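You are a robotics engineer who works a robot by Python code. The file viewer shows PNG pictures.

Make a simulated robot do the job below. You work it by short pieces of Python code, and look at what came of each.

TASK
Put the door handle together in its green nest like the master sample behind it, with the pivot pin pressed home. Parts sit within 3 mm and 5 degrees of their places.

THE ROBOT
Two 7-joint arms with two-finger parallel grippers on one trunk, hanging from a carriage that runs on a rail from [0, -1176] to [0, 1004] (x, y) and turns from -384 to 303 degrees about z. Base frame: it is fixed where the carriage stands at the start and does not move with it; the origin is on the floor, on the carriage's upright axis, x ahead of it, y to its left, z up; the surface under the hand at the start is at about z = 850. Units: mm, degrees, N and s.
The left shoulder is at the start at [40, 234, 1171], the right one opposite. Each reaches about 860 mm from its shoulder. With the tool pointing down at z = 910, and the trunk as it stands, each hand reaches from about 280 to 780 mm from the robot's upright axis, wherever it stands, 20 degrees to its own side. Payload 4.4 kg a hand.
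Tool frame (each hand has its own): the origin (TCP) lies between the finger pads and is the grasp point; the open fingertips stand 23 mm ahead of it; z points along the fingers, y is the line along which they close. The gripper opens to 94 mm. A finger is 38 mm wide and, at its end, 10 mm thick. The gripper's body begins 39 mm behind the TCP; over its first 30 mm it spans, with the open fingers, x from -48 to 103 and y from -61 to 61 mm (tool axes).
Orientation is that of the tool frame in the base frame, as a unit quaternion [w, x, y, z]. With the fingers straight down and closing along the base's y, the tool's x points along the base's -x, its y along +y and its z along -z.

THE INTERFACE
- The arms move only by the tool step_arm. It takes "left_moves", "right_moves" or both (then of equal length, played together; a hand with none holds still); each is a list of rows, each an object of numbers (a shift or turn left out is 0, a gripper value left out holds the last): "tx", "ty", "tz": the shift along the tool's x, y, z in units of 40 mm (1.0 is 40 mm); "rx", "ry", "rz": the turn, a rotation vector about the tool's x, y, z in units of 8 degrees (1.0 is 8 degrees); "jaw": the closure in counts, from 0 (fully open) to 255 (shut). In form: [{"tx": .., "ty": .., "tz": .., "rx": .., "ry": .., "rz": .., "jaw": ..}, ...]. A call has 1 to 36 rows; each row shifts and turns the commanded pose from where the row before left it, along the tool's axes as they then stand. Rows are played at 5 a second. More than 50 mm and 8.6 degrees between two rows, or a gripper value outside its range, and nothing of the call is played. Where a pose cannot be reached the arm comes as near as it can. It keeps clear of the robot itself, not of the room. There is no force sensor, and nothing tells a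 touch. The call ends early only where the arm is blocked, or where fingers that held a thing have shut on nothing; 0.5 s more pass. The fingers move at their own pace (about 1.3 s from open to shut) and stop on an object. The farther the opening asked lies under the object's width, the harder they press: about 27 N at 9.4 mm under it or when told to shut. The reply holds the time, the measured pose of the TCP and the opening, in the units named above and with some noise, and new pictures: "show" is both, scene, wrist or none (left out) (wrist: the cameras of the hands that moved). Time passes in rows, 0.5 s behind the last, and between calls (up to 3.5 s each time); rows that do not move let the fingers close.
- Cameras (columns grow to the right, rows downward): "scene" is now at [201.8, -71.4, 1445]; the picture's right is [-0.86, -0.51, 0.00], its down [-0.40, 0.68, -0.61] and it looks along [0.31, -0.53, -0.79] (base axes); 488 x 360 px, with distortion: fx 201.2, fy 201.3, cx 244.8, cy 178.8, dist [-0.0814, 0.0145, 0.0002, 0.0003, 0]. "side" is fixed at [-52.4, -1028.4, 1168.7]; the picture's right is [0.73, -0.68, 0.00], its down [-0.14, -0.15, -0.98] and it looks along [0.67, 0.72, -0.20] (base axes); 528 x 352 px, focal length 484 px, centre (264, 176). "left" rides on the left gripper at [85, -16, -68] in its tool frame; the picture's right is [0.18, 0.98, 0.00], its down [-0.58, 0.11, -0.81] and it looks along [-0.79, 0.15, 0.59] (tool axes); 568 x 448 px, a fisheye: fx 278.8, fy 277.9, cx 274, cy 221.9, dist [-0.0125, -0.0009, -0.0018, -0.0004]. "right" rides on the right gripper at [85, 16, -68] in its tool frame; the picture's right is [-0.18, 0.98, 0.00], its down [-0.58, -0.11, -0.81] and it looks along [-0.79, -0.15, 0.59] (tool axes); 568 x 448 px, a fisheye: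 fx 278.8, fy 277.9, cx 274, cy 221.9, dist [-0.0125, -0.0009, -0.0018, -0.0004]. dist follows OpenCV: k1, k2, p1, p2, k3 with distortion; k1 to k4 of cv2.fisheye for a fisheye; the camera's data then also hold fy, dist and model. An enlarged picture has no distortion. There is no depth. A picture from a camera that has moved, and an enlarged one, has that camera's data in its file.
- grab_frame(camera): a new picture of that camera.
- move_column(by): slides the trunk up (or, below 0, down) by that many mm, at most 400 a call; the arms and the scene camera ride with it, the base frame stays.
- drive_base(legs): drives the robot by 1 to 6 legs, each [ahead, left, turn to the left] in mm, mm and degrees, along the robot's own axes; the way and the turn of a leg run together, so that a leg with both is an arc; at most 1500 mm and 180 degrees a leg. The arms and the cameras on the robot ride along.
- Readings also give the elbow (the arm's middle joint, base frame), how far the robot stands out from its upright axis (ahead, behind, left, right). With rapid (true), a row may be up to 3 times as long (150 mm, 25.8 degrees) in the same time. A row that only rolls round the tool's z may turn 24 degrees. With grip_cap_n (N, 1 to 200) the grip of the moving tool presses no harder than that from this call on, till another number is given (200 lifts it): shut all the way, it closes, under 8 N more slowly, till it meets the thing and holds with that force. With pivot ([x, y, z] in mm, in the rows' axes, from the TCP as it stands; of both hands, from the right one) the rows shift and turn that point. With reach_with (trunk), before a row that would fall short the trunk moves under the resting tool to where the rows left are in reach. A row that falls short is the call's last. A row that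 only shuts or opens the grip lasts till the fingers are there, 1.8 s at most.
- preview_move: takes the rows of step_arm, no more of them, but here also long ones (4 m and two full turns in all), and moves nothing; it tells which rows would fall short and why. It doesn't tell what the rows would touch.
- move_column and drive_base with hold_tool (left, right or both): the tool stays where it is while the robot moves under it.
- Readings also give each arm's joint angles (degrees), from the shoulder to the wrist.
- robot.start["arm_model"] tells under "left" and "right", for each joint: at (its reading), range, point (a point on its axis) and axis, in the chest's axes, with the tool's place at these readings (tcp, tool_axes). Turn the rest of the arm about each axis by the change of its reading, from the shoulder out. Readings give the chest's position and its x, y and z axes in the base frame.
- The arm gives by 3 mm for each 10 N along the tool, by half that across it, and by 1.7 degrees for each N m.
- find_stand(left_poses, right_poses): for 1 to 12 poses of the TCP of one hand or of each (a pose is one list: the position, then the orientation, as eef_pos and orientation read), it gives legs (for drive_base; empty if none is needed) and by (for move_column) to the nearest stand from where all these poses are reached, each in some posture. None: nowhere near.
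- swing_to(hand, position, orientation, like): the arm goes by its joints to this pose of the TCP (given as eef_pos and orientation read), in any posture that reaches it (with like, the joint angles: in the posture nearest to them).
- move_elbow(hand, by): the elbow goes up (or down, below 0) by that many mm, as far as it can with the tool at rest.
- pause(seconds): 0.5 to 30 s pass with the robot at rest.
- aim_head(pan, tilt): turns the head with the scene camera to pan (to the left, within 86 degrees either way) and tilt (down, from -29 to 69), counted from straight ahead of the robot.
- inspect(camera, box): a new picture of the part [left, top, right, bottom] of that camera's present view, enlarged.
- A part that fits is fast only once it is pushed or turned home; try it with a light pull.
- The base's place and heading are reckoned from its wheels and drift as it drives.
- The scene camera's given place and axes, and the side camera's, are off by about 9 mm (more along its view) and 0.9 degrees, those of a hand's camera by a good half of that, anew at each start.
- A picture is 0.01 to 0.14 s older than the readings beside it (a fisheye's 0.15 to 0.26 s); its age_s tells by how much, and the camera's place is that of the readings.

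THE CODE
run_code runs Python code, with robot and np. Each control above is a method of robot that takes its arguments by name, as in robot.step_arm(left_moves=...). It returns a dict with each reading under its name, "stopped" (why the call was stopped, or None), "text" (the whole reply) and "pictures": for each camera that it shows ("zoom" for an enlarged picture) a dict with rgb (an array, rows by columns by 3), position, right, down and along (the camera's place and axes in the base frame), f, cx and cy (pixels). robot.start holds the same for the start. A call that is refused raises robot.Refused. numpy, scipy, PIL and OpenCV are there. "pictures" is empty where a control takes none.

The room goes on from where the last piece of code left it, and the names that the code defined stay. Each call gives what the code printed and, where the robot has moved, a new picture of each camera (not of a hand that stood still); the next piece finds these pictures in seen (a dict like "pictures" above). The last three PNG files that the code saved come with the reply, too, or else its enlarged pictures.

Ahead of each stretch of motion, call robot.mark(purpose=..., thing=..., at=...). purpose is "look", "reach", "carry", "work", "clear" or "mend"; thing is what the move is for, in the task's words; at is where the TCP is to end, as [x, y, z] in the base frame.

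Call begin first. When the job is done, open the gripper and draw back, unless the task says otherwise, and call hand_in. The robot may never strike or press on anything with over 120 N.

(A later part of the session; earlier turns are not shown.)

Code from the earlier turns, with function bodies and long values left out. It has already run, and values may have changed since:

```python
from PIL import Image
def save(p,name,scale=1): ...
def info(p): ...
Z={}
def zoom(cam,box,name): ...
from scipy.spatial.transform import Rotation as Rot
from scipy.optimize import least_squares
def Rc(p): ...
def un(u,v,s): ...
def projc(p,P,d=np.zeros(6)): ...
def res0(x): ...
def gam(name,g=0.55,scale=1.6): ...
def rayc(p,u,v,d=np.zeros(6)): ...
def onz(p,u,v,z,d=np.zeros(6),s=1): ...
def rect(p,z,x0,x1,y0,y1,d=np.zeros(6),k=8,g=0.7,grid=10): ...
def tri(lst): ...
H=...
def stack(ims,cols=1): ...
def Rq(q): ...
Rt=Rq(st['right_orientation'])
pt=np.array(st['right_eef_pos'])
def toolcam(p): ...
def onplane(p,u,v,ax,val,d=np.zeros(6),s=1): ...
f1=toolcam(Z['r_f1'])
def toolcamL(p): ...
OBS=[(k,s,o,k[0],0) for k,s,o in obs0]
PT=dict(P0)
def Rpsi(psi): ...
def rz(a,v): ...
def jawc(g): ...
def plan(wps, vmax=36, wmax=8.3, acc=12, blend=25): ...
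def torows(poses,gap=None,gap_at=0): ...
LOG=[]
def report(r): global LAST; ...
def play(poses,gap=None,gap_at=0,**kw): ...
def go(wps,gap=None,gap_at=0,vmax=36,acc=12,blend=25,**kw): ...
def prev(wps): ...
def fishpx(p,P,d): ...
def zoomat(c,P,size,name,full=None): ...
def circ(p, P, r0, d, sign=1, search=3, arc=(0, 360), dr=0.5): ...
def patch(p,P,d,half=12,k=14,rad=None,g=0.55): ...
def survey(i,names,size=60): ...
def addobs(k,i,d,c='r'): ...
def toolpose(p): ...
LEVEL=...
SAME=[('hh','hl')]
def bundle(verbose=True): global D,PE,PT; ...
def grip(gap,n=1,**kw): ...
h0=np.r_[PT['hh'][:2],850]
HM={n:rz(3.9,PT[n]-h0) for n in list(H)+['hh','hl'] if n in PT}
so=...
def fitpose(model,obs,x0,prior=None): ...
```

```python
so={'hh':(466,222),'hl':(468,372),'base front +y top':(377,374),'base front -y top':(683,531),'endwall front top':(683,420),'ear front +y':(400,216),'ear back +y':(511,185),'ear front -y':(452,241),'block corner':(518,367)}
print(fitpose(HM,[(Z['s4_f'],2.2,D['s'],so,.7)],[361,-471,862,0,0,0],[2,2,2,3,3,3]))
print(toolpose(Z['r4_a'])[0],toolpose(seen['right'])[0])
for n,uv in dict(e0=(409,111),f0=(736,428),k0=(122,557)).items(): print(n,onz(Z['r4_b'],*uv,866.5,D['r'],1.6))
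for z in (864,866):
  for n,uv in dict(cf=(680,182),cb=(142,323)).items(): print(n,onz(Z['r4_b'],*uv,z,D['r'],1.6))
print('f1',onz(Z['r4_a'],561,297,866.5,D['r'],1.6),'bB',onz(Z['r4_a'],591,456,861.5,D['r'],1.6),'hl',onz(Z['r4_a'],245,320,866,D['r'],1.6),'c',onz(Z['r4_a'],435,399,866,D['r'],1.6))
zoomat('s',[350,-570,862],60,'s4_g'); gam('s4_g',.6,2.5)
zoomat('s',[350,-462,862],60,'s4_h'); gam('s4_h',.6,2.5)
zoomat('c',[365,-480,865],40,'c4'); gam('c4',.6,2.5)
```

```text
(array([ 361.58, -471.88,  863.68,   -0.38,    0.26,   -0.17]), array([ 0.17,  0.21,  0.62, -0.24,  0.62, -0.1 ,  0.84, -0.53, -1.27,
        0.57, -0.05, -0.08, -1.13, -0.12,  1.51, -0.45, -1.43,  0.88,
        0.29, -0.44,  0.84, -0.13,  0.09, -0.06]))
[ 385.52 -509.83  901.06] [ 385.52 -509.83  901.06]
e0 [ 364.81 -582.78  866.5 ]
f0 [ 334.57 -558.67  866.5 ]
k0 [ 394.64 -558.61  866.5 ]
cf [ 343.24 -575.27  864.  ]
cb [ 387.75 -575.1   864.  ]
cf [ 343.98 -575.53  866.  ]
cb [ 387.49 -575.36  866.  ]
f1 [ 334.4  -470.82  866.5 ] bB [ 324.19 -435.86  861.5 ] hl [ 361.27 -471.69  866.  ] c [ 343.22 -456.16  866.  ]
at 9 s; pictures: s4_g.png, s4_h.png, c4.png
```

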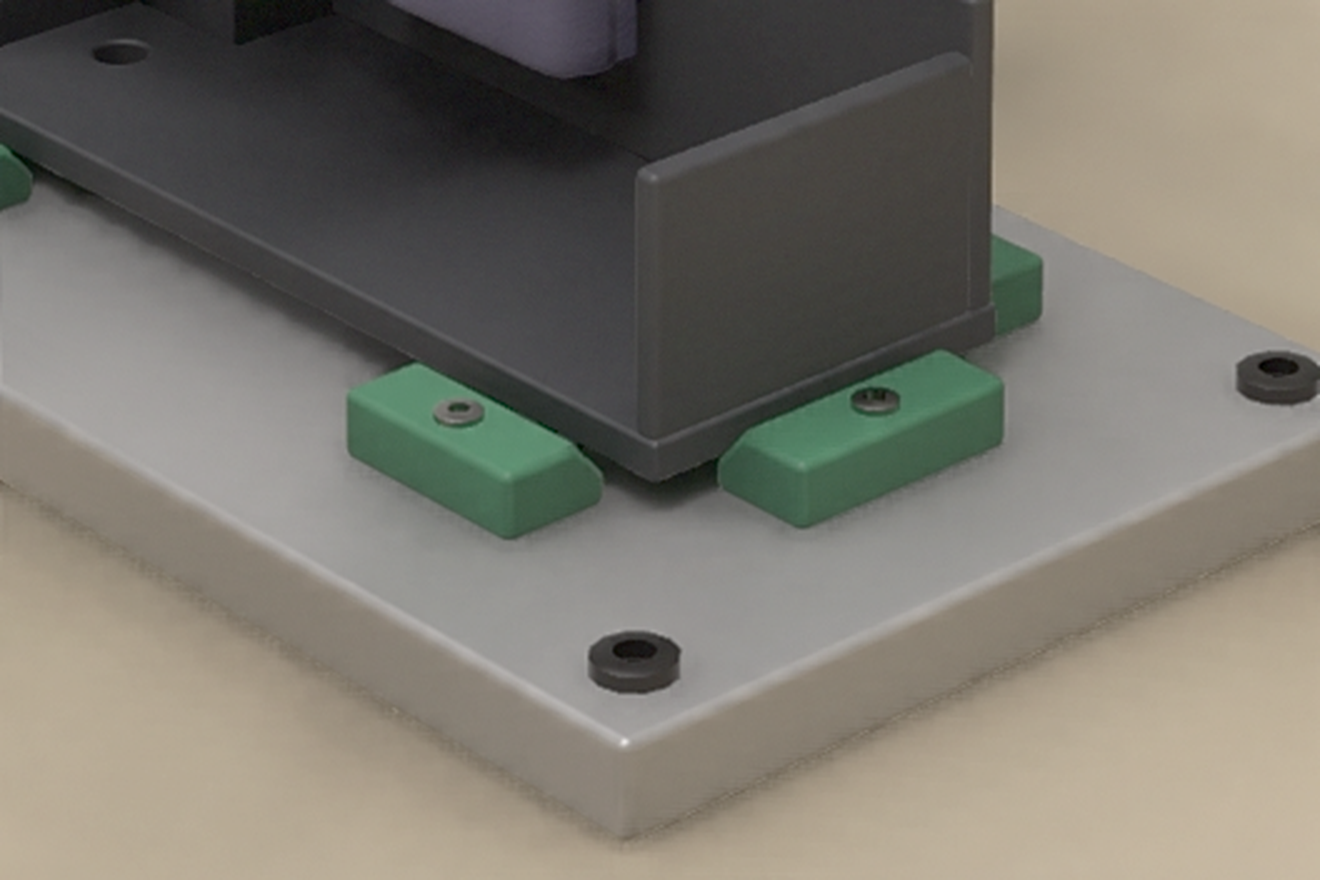

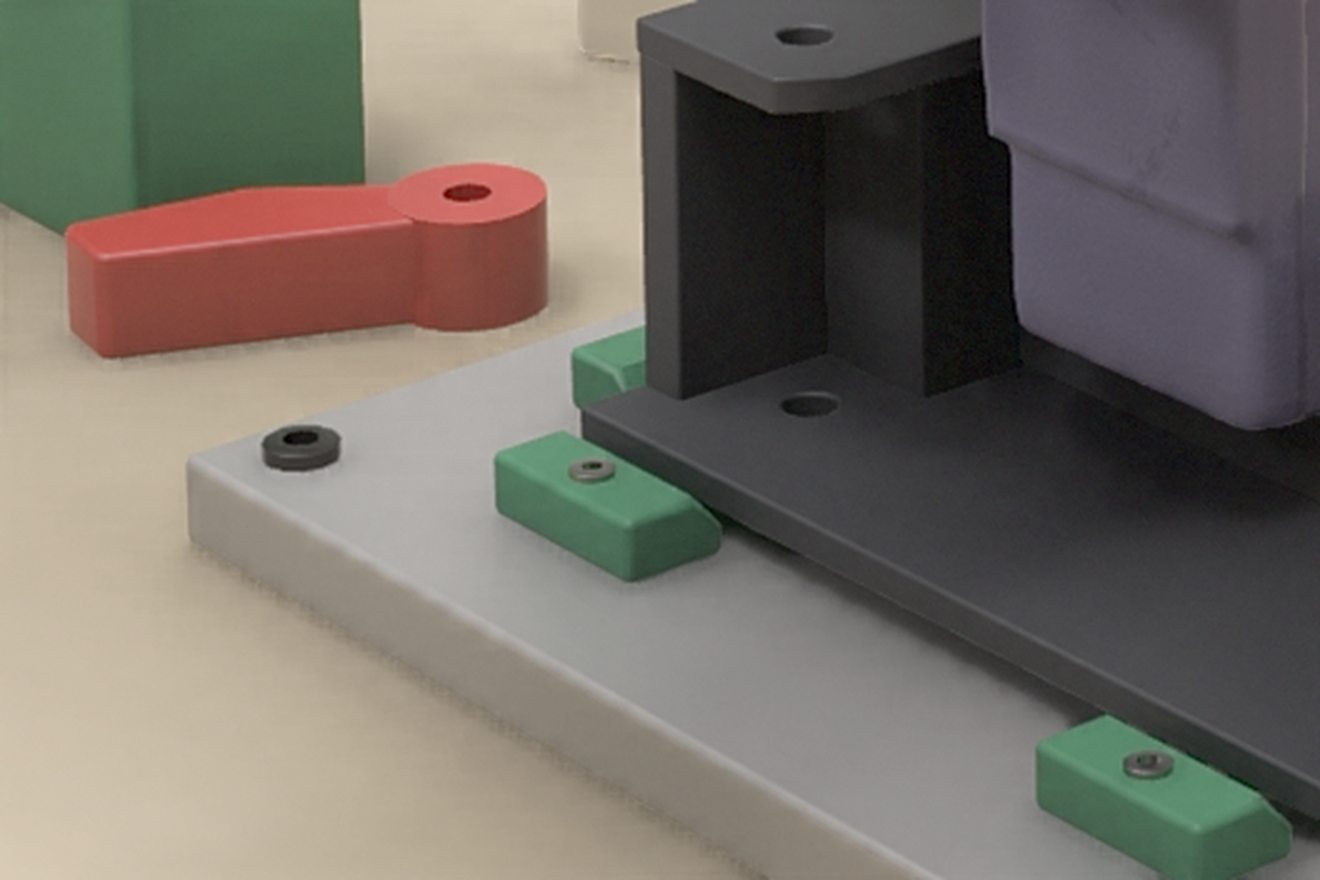

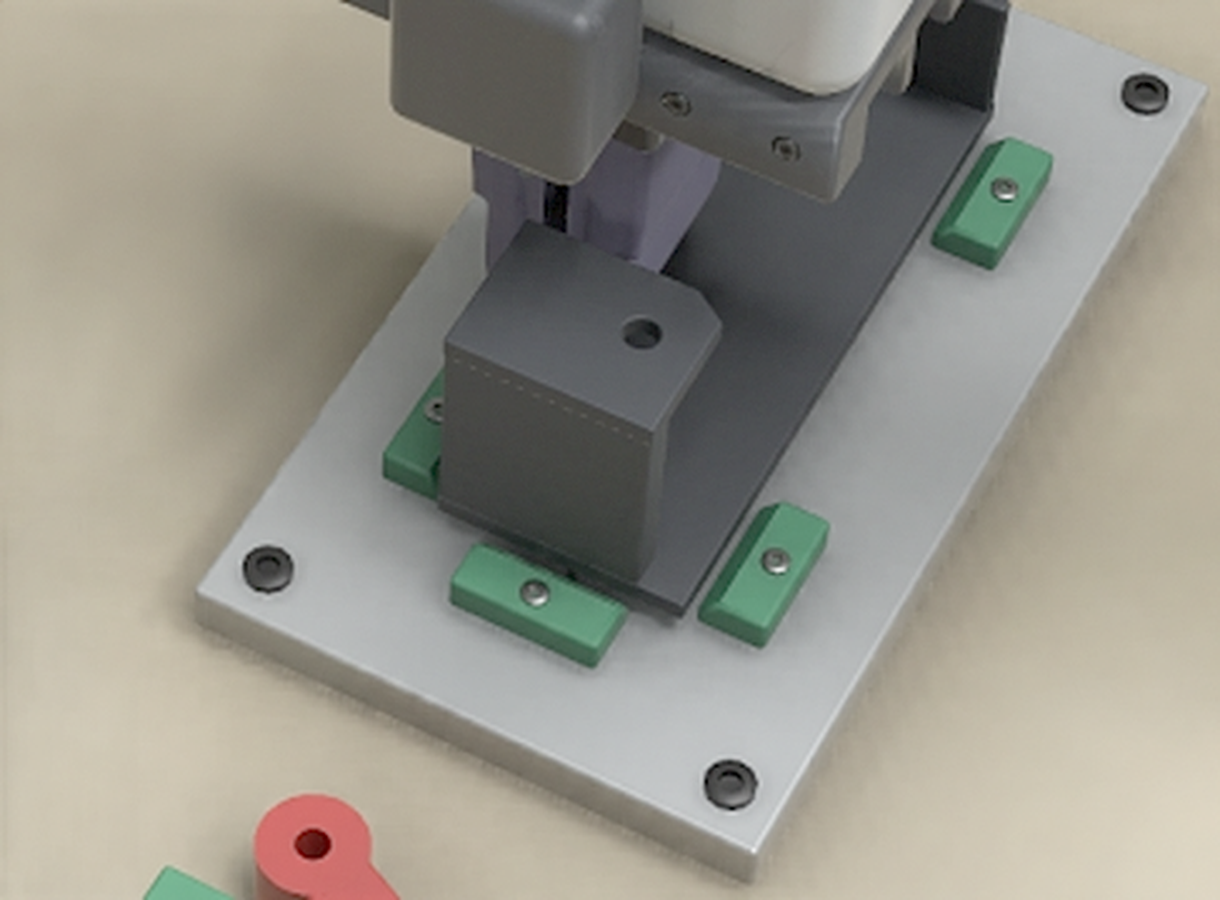

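```python
robot.mark(purpose='mend',thing='door handle housing',at=[384.1,-509,896])
r=play([[385.2,-509.8,899.5,270.2],[384.1,-509.0,901,270.2],[384.1,-509.0,900.5,270.2],[384.1,-509.0,898,270.2],[384.1,-509.0,895.8,270.2]])
zoomat('s',[365,-514,875],130,'s5_f'); gam('s5_f',.6,2.2)
zoom('right',[320,165,420,305],'r5_a'); gam('r5_a',.5)
zoom('right',[205,0,435,130],'r5_b'); gam('r5_b',.5); print(toolpose(Z['r5_a'])[0])
```

```text
t 10.4 stopped None pos [ 385.2 -509.2  897. ] err [ 1.1 -0.2  1.2] rot err [-0.08 -0.24 -0.2 ] gap 2.7 j [33.3, 86.7, -49.0, 110.4, 81.6, -76.3, -66.4] elbow [84.1, -607.4, 1142.4] chest [0.7, 0.5, 1167.3]
[ 384.59 -510.3   897.45]
at 10 s; pictures: scene, side, s5_f.png, r5_a.png, r5_b.png
```

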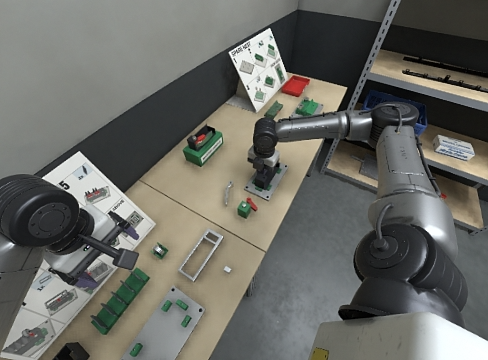

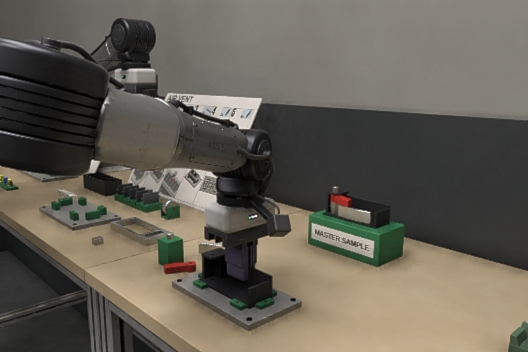

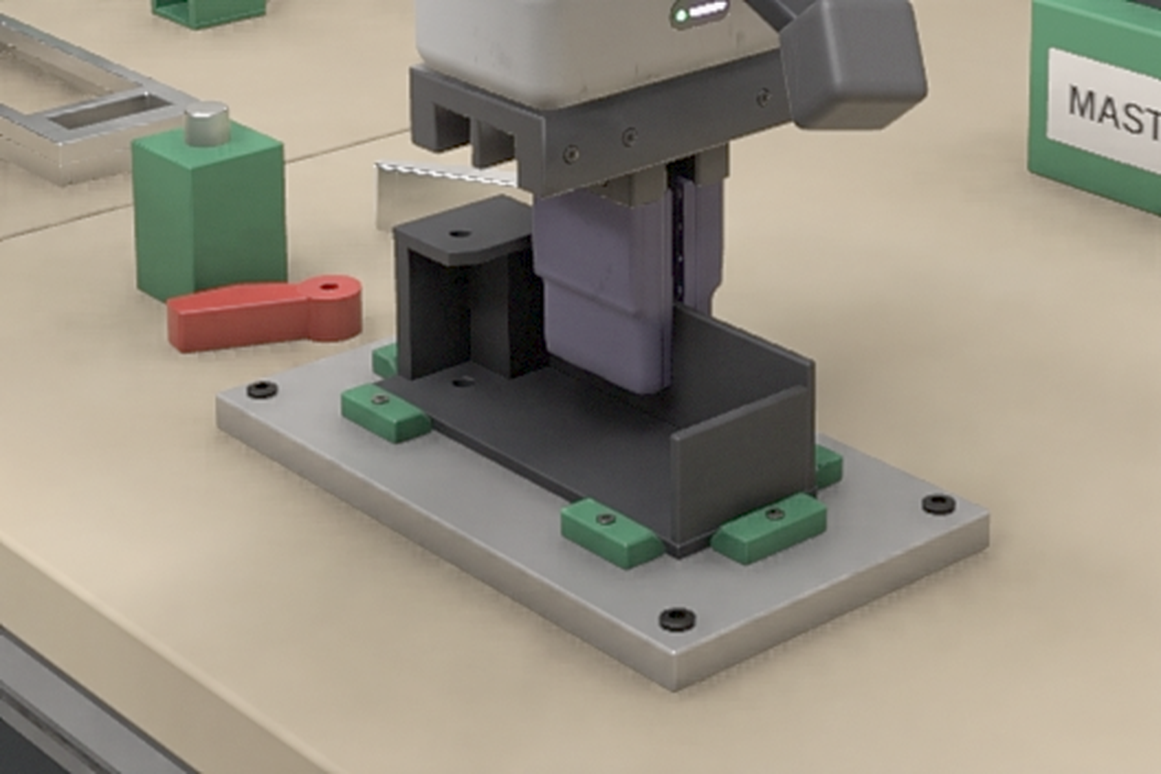

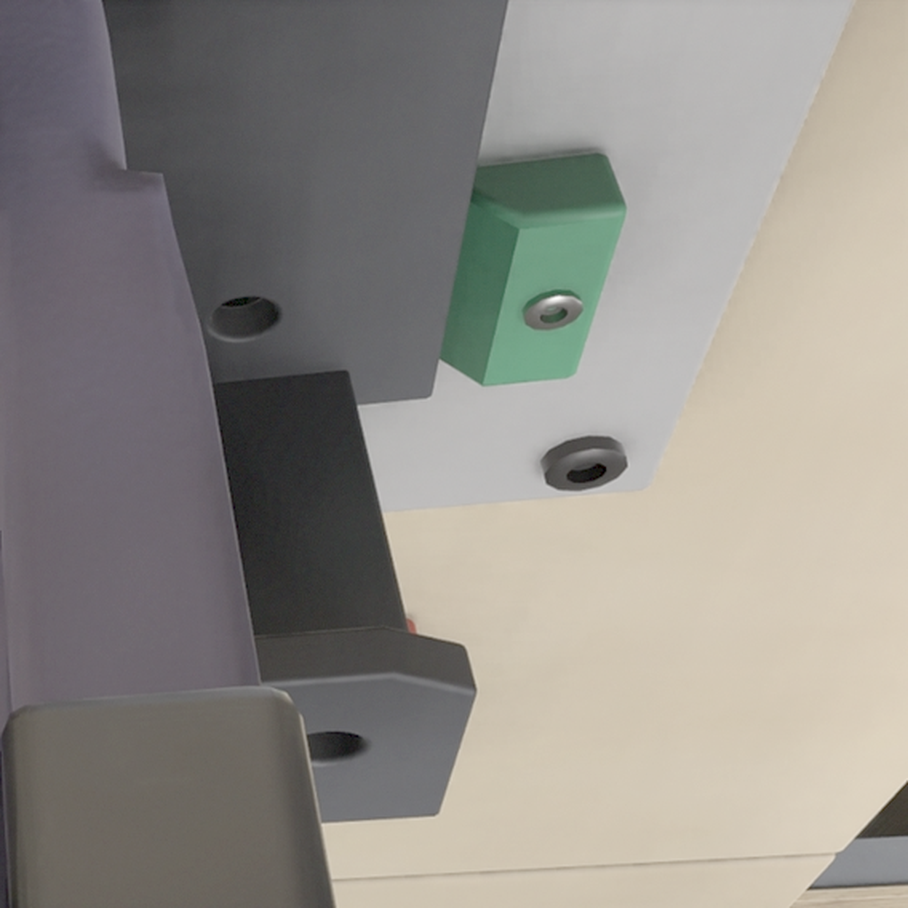

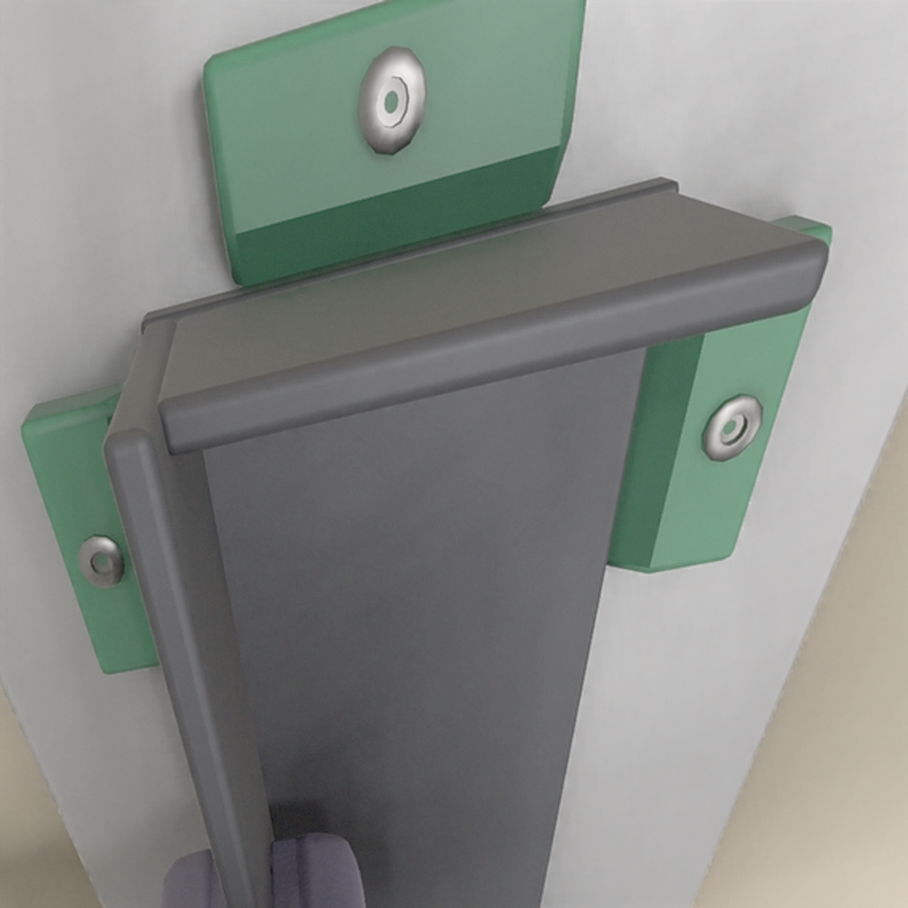

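```python
so={'hh':(460,233),'hl':(463,382),'base front -y top':(678,542),'endwall front top':(677,432),'ear front +y':(394,228),'ear back +y':(504,195),'ear front -y':(446,252),'block corner':(512,377)}
print(fitpose(HM,[(Z['s5_f'],2.2,D['s'],so,.7)],[361,-471,860,0,0,0],[1,1,2,3,3,3]))
zoomat('s',[350,-570,862],60,'s5_g'); gam('s5_g',.6,2.5)
zoomat('s',[350,-462,868],60,'s5_h'); gam('s5_h',.6,2.5)
zoomat('c',[365,-480,865],40,'c5'); gam('c5',.6,2.5)
```

```text
(array([ 360.8 , -470.82,  860.74,   -0.47,   -0.28,   -0.05]), array([-0.01,  0.18,  0.7 , -0.  ,  0.89, -0.38, -1.2 ,  0.39, -0.19,
       -0.51, -0.69, -0.27,  1.34, -0.18, -0.74,  0.84, -0.2 ,  0.18,
        0.37, -0.16, -0.09, -0.02]))
at 10 s; pictures: s5_g.png, s5_h.png, c5.png
```

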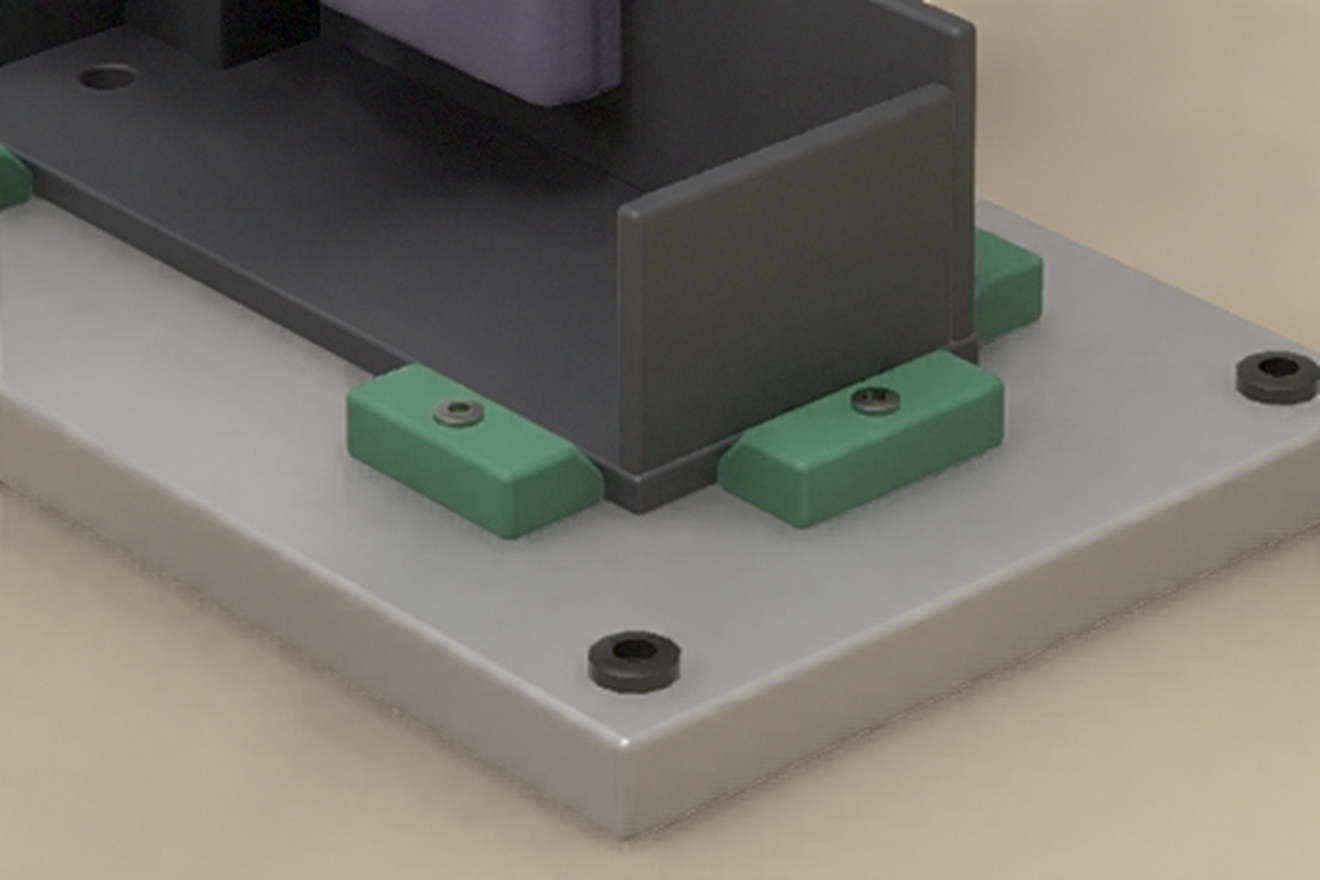

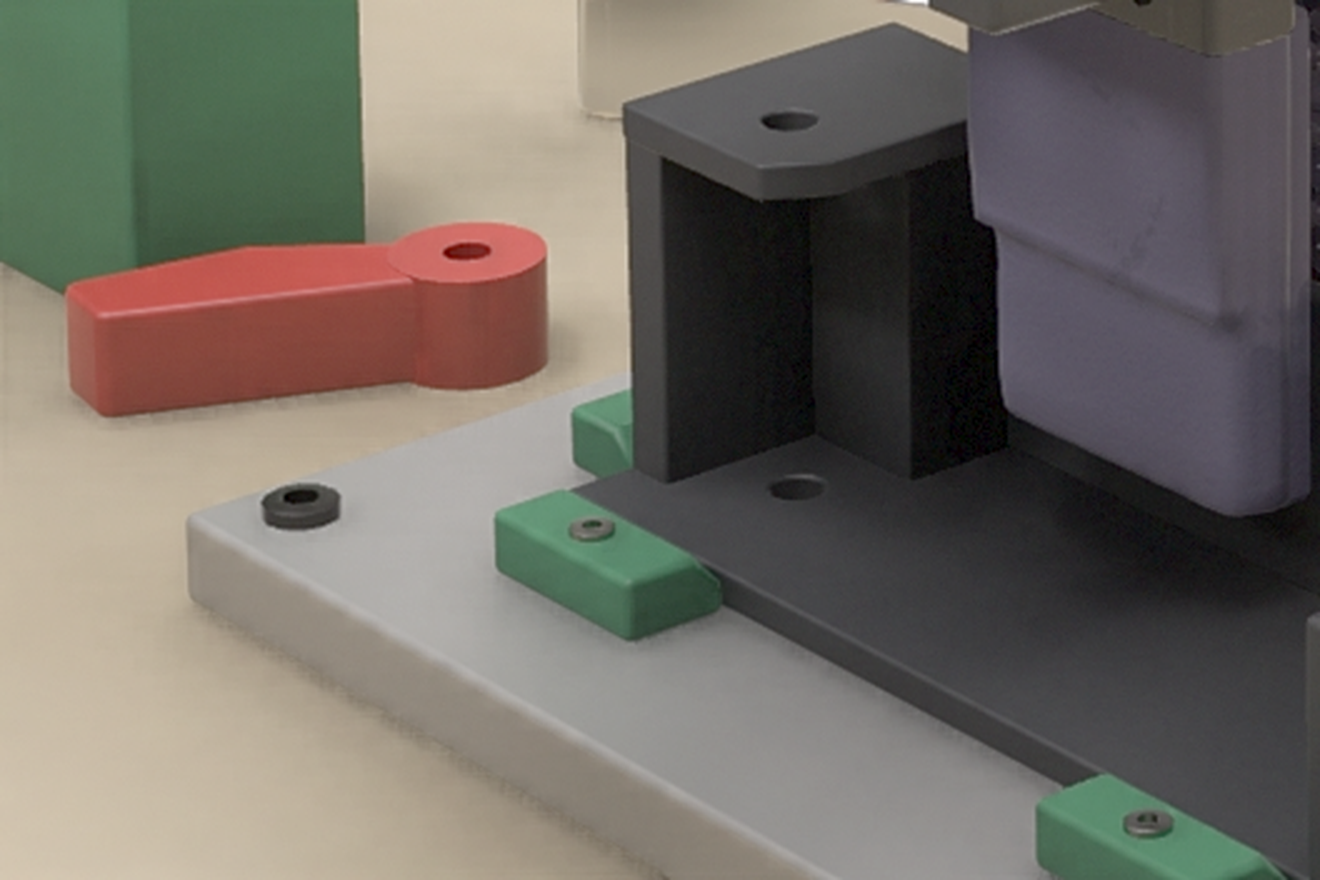

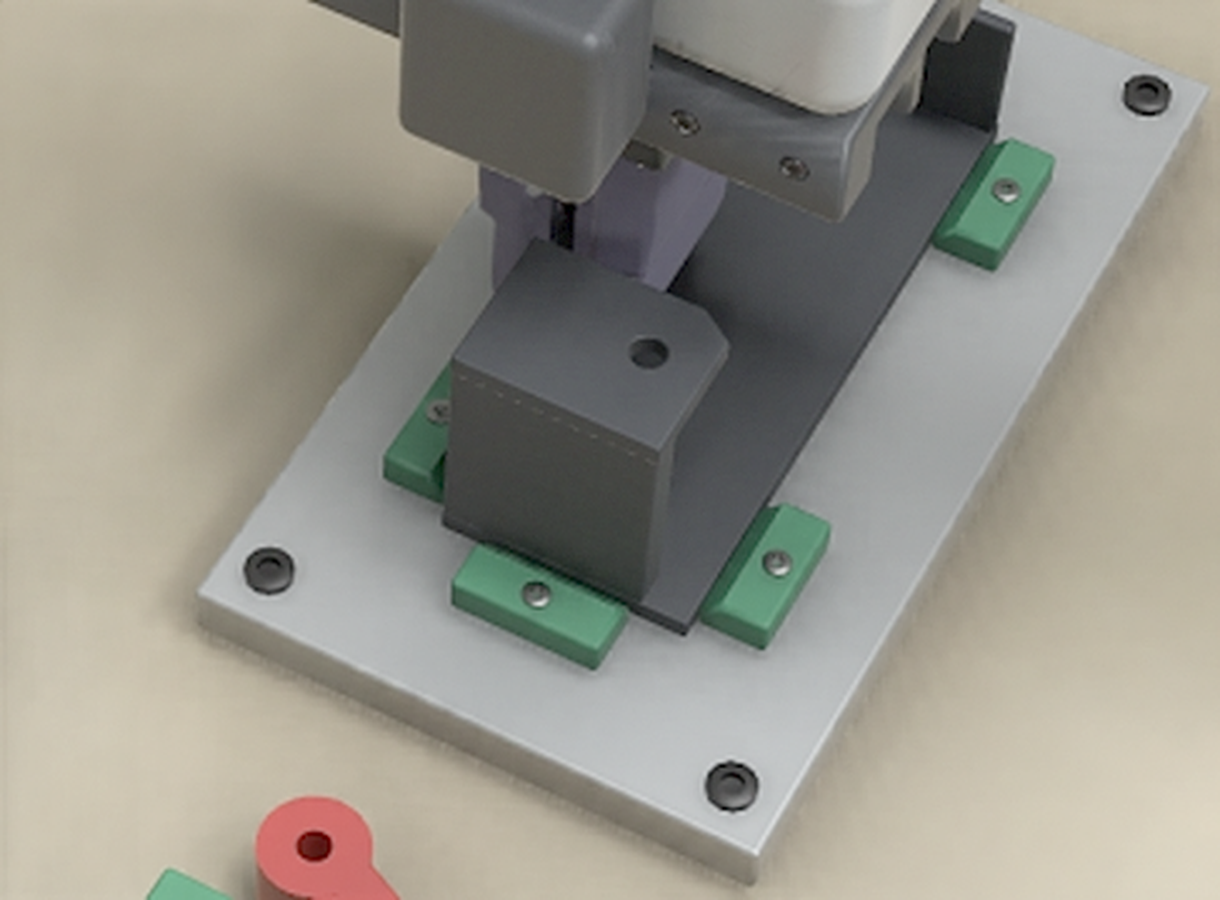

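```python
robot.mark(purpose='clear',thing='door handle housing',at=[384.5,-509,945])
grip(26)
robot.mark(purpose='reach',thing='chrome handle lever',at=[451.8,-375.7,879])
r=go([[384.1,-509,958,270.2],[451.8,-375.7,945,297.15],[451.8,-375.7,879,297.15]],blend=25,vmax=32)
zoom('right',[200,20,380,220],'r6'); gam('r6',.7); print(toolpose(Z['r6'])[0])
zoomat('s',[350,-570,862],60,'s6_g'); gam('s6_g',.6,2.5)
zoomat('s',[350,-462,868],60,'s6_h'); gam('s6_h',.6,2.5)
```

```text
t 11.2 stopped None pos [ 383.  -509.2  895.9] err [-1.1 -0.2  0.1] rot err [-0.08 -0.24 -0.28] gap 25.7 j [33.2, 86.6, -49.1, 110.4, 81.5, -76.1, -66.4] elbow [84.1, -607.4, 1142.4] chest [0.3, 0.5, 1167.2]
t 13.9 stopped None pos [ 451.9 -375.5  879.7] err [0.1 0.2 0.7] rot err [-0.1   0.06 -0.08] gap 25.7 j [42.8, 63.6, -51.5, 110.2, 70.2, -91.6, -77.5] elbow [180.5, -557.3, 1040.8] chest [-1.0, 0.1, 1168.1]
[ 451.78 -376.09  878.48]
at 14 s; pictures: scene, right, side, r6.png, s6_g.png, s6_h.png
```

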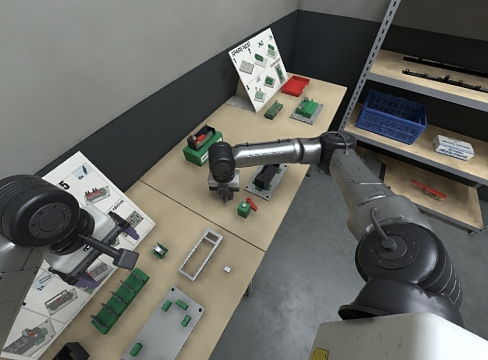

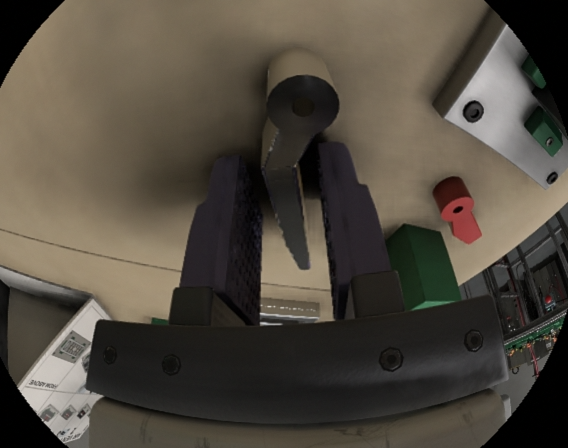

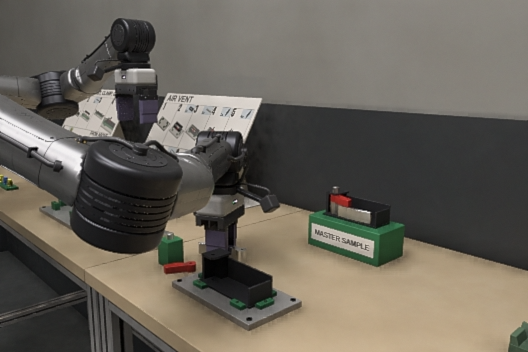

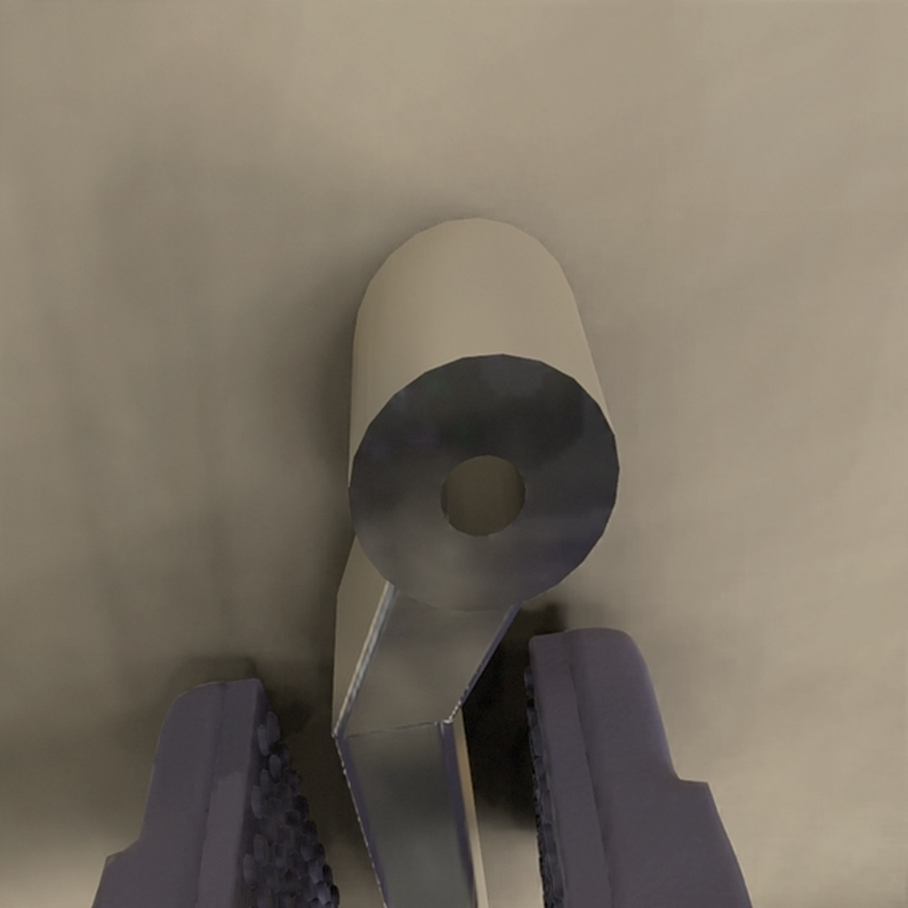

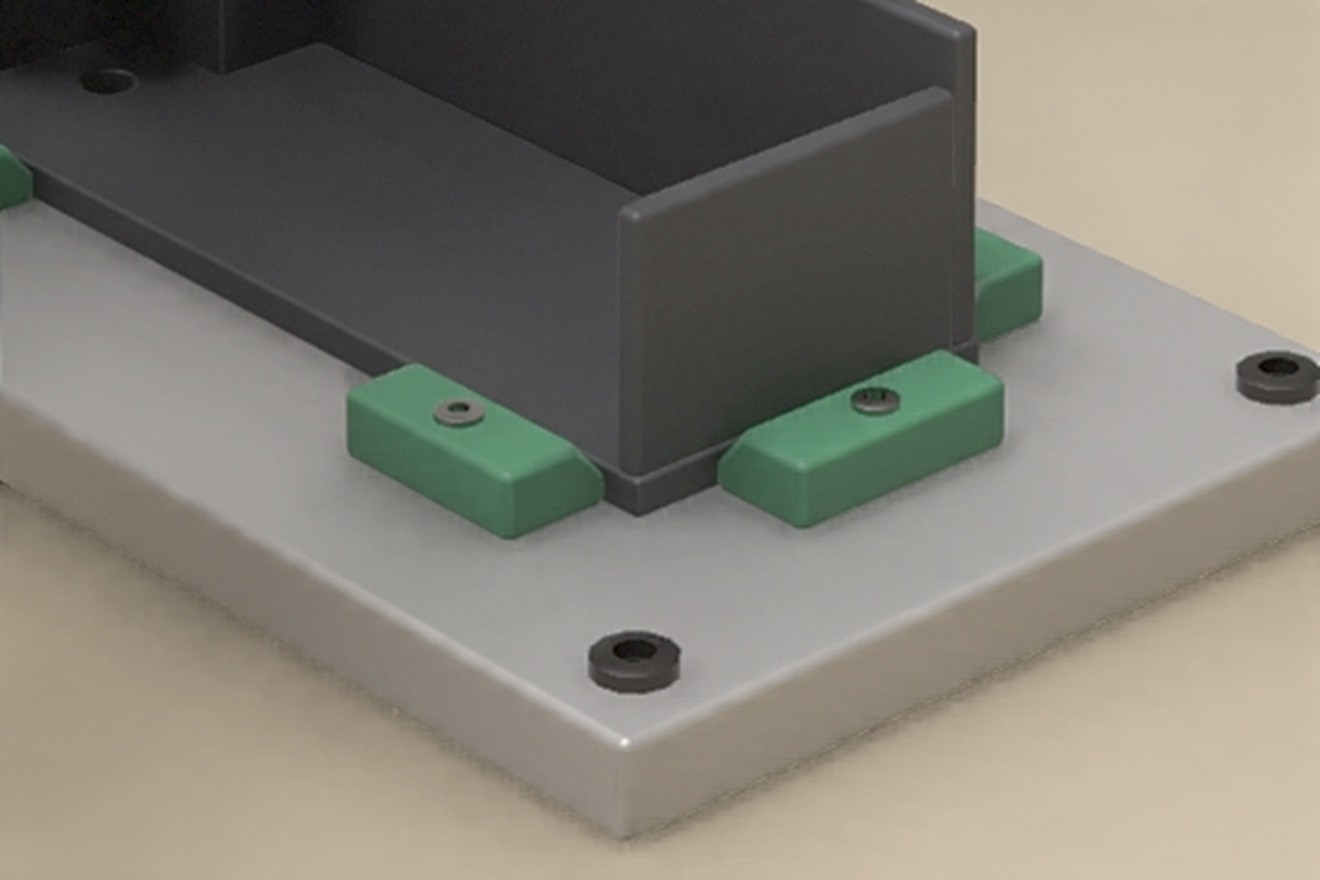

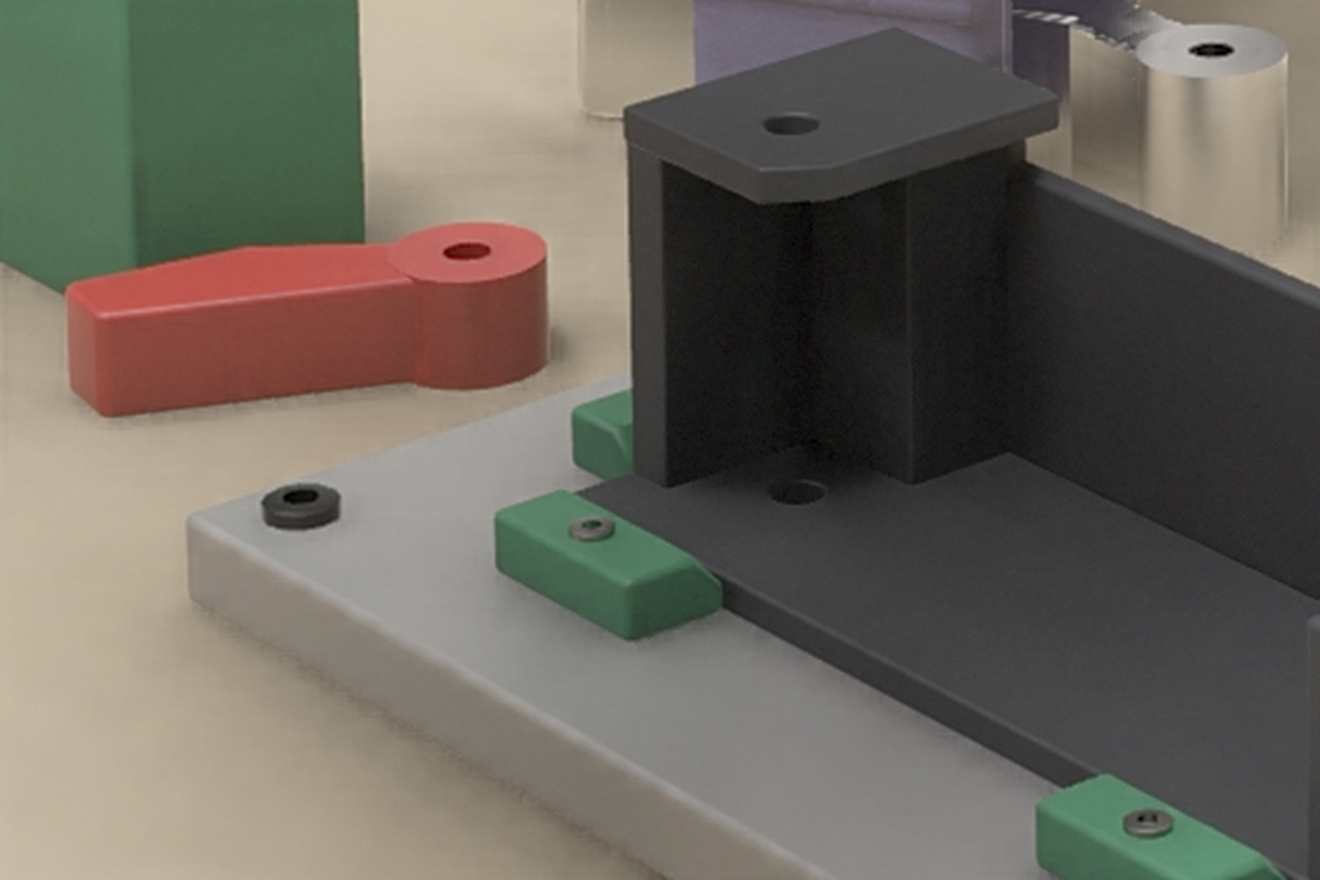

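```python
o6=survey(6,['bB','bC','red','lev'],size=100)
Image.open('a.png').save('a1.png')
zoom('right',[425,40,568,250],'r6_b'); gam('r6_b',.6)
```

```text
bB [ 327.22 -435.34  860.89] [ 2.94 -1.23  0.  ] 4.24 0.29 [ 476.2 -458.8  946.8]
bC [ 405.75 -435.21  860.77] [ 0.02 -1.19  0.  ] 4.24 0.41 [ 476.2 -458.8  946.8]
red [ 374.17 -393.41  862.42] [ 0.1  -1.39  0.  ] 2.72 0.53 [ 476.2 -458.8  946.8]
lev [ 462.03 -418.75  871.84] [-0.6  -1.43  0.  ] 2.67 0.18 [ 476.2 -458.8  946.8]
at 14 s; pictures: a.png, a1.png, r6_b.png
```

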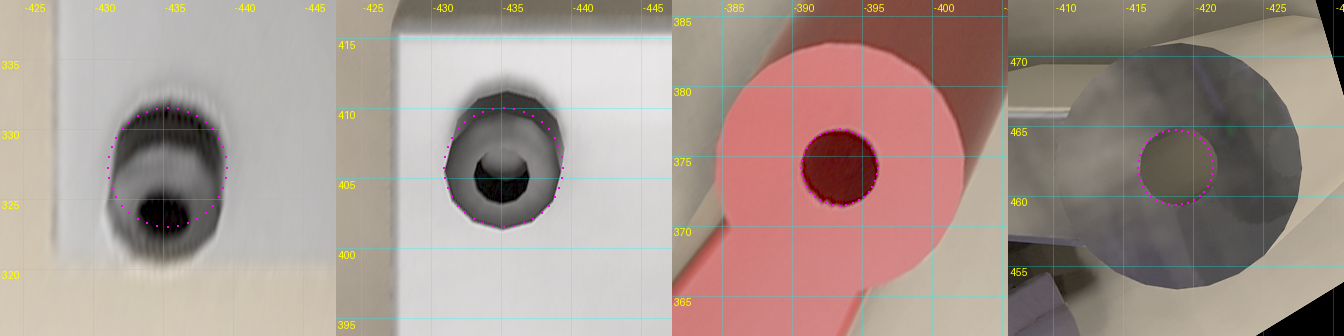

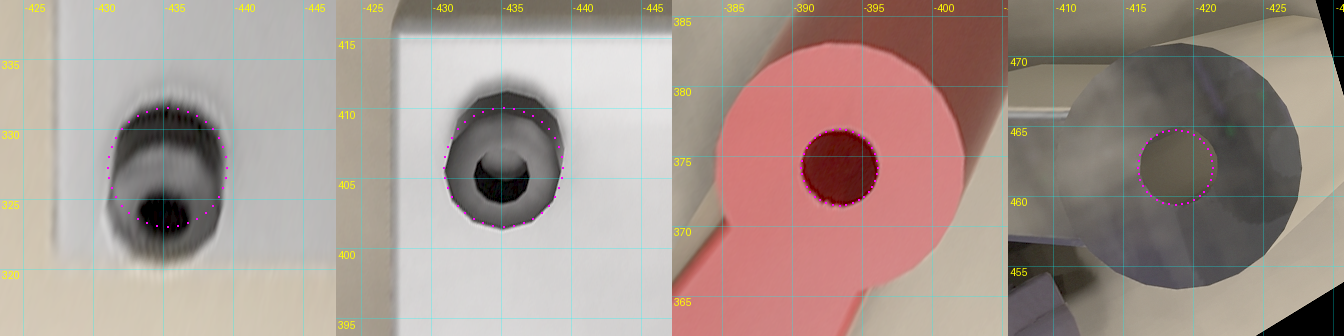

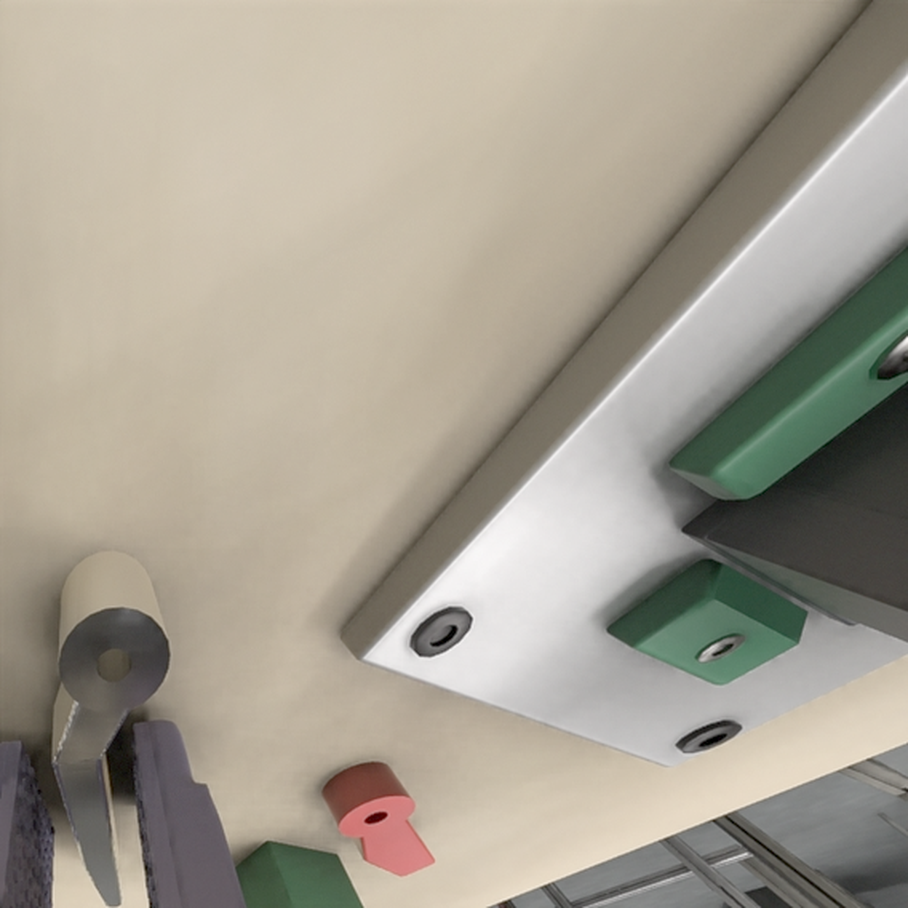

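```python
def avgpose(p,log,wc=1.0):
    pc,psi,pm,Rm=log; pp,Rp=toolpose(p); w=np.array([1,1,wc])
    return np.average([pp,pm,pc],0,w),Rot.from_matrix([Rp,Rm,Rpsi(psi)]).mean(w).as_matrix()
def setcam(p,pose):
    R=pose[1]@Rc(f1); p.update(position=pose[0]+pose[1]@f1['position'],right=R[:,0],down=R[:,1],along=R[:,2])
for i,l in enumerate(LOG): print(i,l[0],l[2])
addobs('r6_bB',6,{'bB':(324.6,-435.05,860.89)}); addobs('r6_bC',6,{'bC':(405.2,-435.1,860.77)}); OBS+=[o6['red'],o6['lev']]
POSE={0:avgpose(Z['r_nest'],(np.array([354.8,-397.8,1122]),180,pt,Rt),.5),1:avgpose(Z['r1_house'],LOG[0]),3:avgpose(Z['r3_a'],LOG[3]),4:avgpose(Z['r4_a'],LOG[4],0),5:avgpose(Z['r5_a'],LOG[5],.3),6:avgpose(Z['r6'],LOG[7])}
import re
for k in Z:
    m=re.match(r'r(\d*)(_|$)',k)
    if m and int(m.group(1) or 0) in POSE: setcam(Z[k],POSE[int(m.group(1) or 0)])
for o in OBS:
    if o[0] in('s_parts','c_parts'):
        for n in ('bA','bB','bC','bD'): o[2].pop(n,None)
    if o[0]=='s_parts':
        for n in ('hh','hl','red','lev','pin'): o[2].pop(n,None)
OBS+=[('r_nest',1.6,dict(e0=(355,653),f0=(360,524),k0=(477,733),f1=(645,453),k1=(721,684),e1=(764,562)),'r',0),
('r3_b',1.6,dict(e0=(382,97),f0=(700,397)),'r',3),('r3_a',1.6,dict(f1=(534,226),bB=(570,391)),'r',3),
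('r4_b',1.6,dict(e0=(409,112),f0=(737,429)),'r',4),('r4_a',1.6,dict(f1=(561,298),bB=(591,457)),'r',4),
('r5_b',1.6,dict(e0=(392,102),f0=(733,429),k0=(101,562)),'r',5),('r5_a',1.6,dict(f1=(553,313),bB=(586,470)),'r',5),
('r6_b',1.6,dict(e1=(720,649)),'r',6),
('s6_g',2.5,dict(bA=(634,650),bD=(1279,367),f0=(459,408),e0=(876,396)),'s',0),
('s6_h',2.5,dict(bB=(300,497),f1=(591,525),red=(467,251),lev=(1211,50),nh=(790,125),nl=(797,491)),'s',0),
('s3_f',2.2,dict(pin=(208,107)),'s',0)]
LEVEL.append(['e0','e1','f0','f1','k0','k1']); SAME.append(('nh','nl'))
PT.update(nh=np.array([360.8,-470.8,903.3]),nl=np.array([360.8,-470.8,863.3]),e0=np.array([365,-583,866.]),e1=np.array([365,-447,866.]),f0=np.array([335,-559,866.]),k0=np.array([395,-559,866.]),f1=np.array([335,-471,866.]),k1=np.array([395,-471,866.]))
_ls=least_squares
class _S: pass
def gn(f,x0,**kw):
    x=x0.copy()
    for it in range(5):
        e=f(x); J=np.stack([(f(x+1e-3*np.eye(len(x))[j])-e)/1e-3 for j in range(len(x))],1)
        dx=np.zeros(len(x))
        for _ in range(4):
            w=(1+((e+J@dx)/2)**2)**-.25; dx=-np.linalg.lstsq(J*w[:,None],e*w,rcond=None)[0]
        x=x+dx
        if np.abs(dx).max()<.02: break
    s=_S(); s.x=x; s.fun=f(x); s.cost=.5*s.fun@s.fun; print('sd',np.sqrt(np.diag(np.linalg.inv(J.T@J)))[:6]); return s
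def refit():
    global least_squares
    least_squares=gn
    try: bundle()
    finally: least_squares=_ls
refit()
```

```text
0 [ 514.2 -547.2  960. ] [ 513.5 -547.1  958.2]
1 [ 516.3 -546.   888. ] [ 516.3 -545.5  887.8]
2 [ 516.3 -546.   888. ] [ 516.3 -545.5  888.1]
3 [ 385.6 -510.2  908. ] [ 385.7 -509.6  907.4]
4 [ 385.4 -509.9  895.6] [ 385.  -509.5  900.6]
5 [ 384.1 -509.   895.8] [ 385.2 -509.2  897. ]
6 [ 384.1 -509.   895.8] [ 383.  -509.2  895.9]
7 [ 451.8 -375.7  879. ] [ 451.9 -375.5  879.7]
sd [0.25 0.19 0.16 0.1  0.11 0.09]
cost 48.4 n 334 {'r': array([-5.23, -7.92, 16.35, -0.03,  0.2 , -0.1 ]), 'c': array([ 7.77, -7.22, -3.41, -0.3 , -0.53,  0.38]), 's': array([-0.27,  1.61,  1.27, -0.2 , -0.07, -0.4 ])}
cam in tool [ 77.61   9.29 -51.95]
{0: array([-0.09, -0.15, -0.28,  0.13,  0.04, -0.09]), 1: array([ 0.37,  0.27, -0.08, -0.01, -0.08,  0.09]), 3: array([ 0.22, -0.  ,  0.38,  0.  ,  0.01,  0.01]), 4: array([-0.71, -0.27, -0.18, -0.02, -0.05, -0.06]), 5: array([ 0.13,  0.77, -0.58, -0.1 ,  0.07,  0.08]), 6: array([-0.58, -0.14,  0.08,  0.04, -0.06, -0.01])}
[(('r_nest', 'bD'), 2.2)]
bA [ 324.73 -595.79  860.66]; bB [ 324.24 -434.81  860.74]; bC [ 405.79 -434.67  860.7 ]; bD [ 406.85 -595.53  860.58]; base front +y bot [ 478.11 -489.46  849.53]; base front +y top [ 478.52 -488.94  852.23]; base front -y bot [ 470.46 -607.72  849.52]; base front -y top [ 470.71 -607.5   852.49]; block corner [ 503.64 -513.48  853.32]; e0 [ 365.55 -583.07  866.65]; e1 [ 365.22 -447.48  866.56]; ear back +y [ 520.91 -492.23  893.12]; ear back -y [ 519.19 -519.4   893.12]; ear ch [ 490.25 -517.51  892.41]; ear front +y [ 486.08 -489.57  893.11]; ear front -y [ 484.37 -512.82  893.12]; endwall front top [ 471.03 -606.2   878.35]; f0 [ 335.43 -559.15  866.63]; f1 [ 335.09 -471.51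  866.65]; hh [ 494.4  -505.85  893.24]; hl [ 494.38 -505.88  852.96]; k0 [ 395.25 -559.18  866.61]; lev [ 462.66 -417.67  871.02]; m0 [ 615.88 -435.29  849.53]; m1 [ 615.15 -435.2   908.42]; m2 [ 615.54 -593.14  908.45]; m3 [ 692.51 -434.92  908.45]; mp [ 650.03 -470.66  962.25]; pA [ 316.63 -604.22  857.99]; pB [ 316.17 -426.28  858.  ]; pC [ 414.68 -426.42  857.99]; pD [ 415.15 -604.01  857.97]; pin [ 364.95 -346.12  904.59]; red [ 373.93 -392.55  862.09]; wall front in [ 485.87 -495.58  853.38]; wall front out [ 486.24 -489.97  853.02];
at 14 s; pictures: none, as the robot has not moved
```

```python
grip(0)
zoom('right',[255,40,355,140],'r7')
robot.mark(purpose='carry',thing='chrome handle lever',at=[350.1,-512.9,892.3])
w=[[451.8,-375.7,915,297.15],[425,-405,950,245],[335,-505,948,120],[326,-515.5,935,88.2],[326,-515.5,901,88.2]]
prev(w)
ps=plan(w,blend=[15,40,30,15]); print(len(ps)); print(ps)
```

```text
t 14.8 stopped None pos [ 452.1 -375.6  879.8] err [0.3 0.1 0.8] rot err [-0.1   0.06 -0.08] gap 9.0 j [42.8, 63.7, -51.4, 110.3, 70.2, -91.6, -77.5] elbow [180.5, -557.3, 1040.8] chest [-0.9, 0.2, 1168.1]
every row is in reach
30
[[ 451.8  -375.7   886.08  297.15]
 [ 451.74 -375.76  904.94  297.03]
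 [ 448.55 -379.26  919.25  290.82]
 [ 444.36 -383.84  924.72  282.66]
 [ 440.16 -388.42  930.2   274.51]
 [ 435.97 -393.    935.67  266.35]
 [ 431.78 -397.59  941.15  258.19]
 [ 427.49 -402.29  946.29  250.04]
 [ 422.54 -407.74  949.25  241.88]
 [ 416.88 -414.02  949.82  233.72]
 [ 411.01 -420.55  949.69  225.57]
 [ 405.13 -427.07  949.56  217.41]
 [ 399.26 -433.6   949.43  209.25]
 [ 393.39 -440.12  949.3   201.1 ]
 [ 387.52 -446.65  949.17  192.94]
 [ 381.64 -453.17  949.04  184.78]
 [ 375.77 -459.7   948.91  176.63]
 [ 369.9  -466.23  948.78  168.47]
 [ 364.02 -472.75  948.64  160.31]
 [ 358.15 -479.28  948.51  152.15]
 [ 352.28 -485.8   948.38  144.  ]
 [ 346.41 -492.33  948.25  135.84]
 [ 340.53 -498.85  948.12  127.68]
 [ 335.53 -504.45  947.21  119.53]
 [ 332.56 -507.85  944.47  111.37]
 [ 330.25 -510.54  941.14  103.21]
 [ 327.94 -513.24  937.8    95.06]
 [ 326.07 -515.42  926.94   88.44]
 [ 326.   -515.5   908.08   88.2 ]
 [ 326.   -515.5   901.     88.2 ]]
at 15 s; pictures: scene, right, side, r7.png
```

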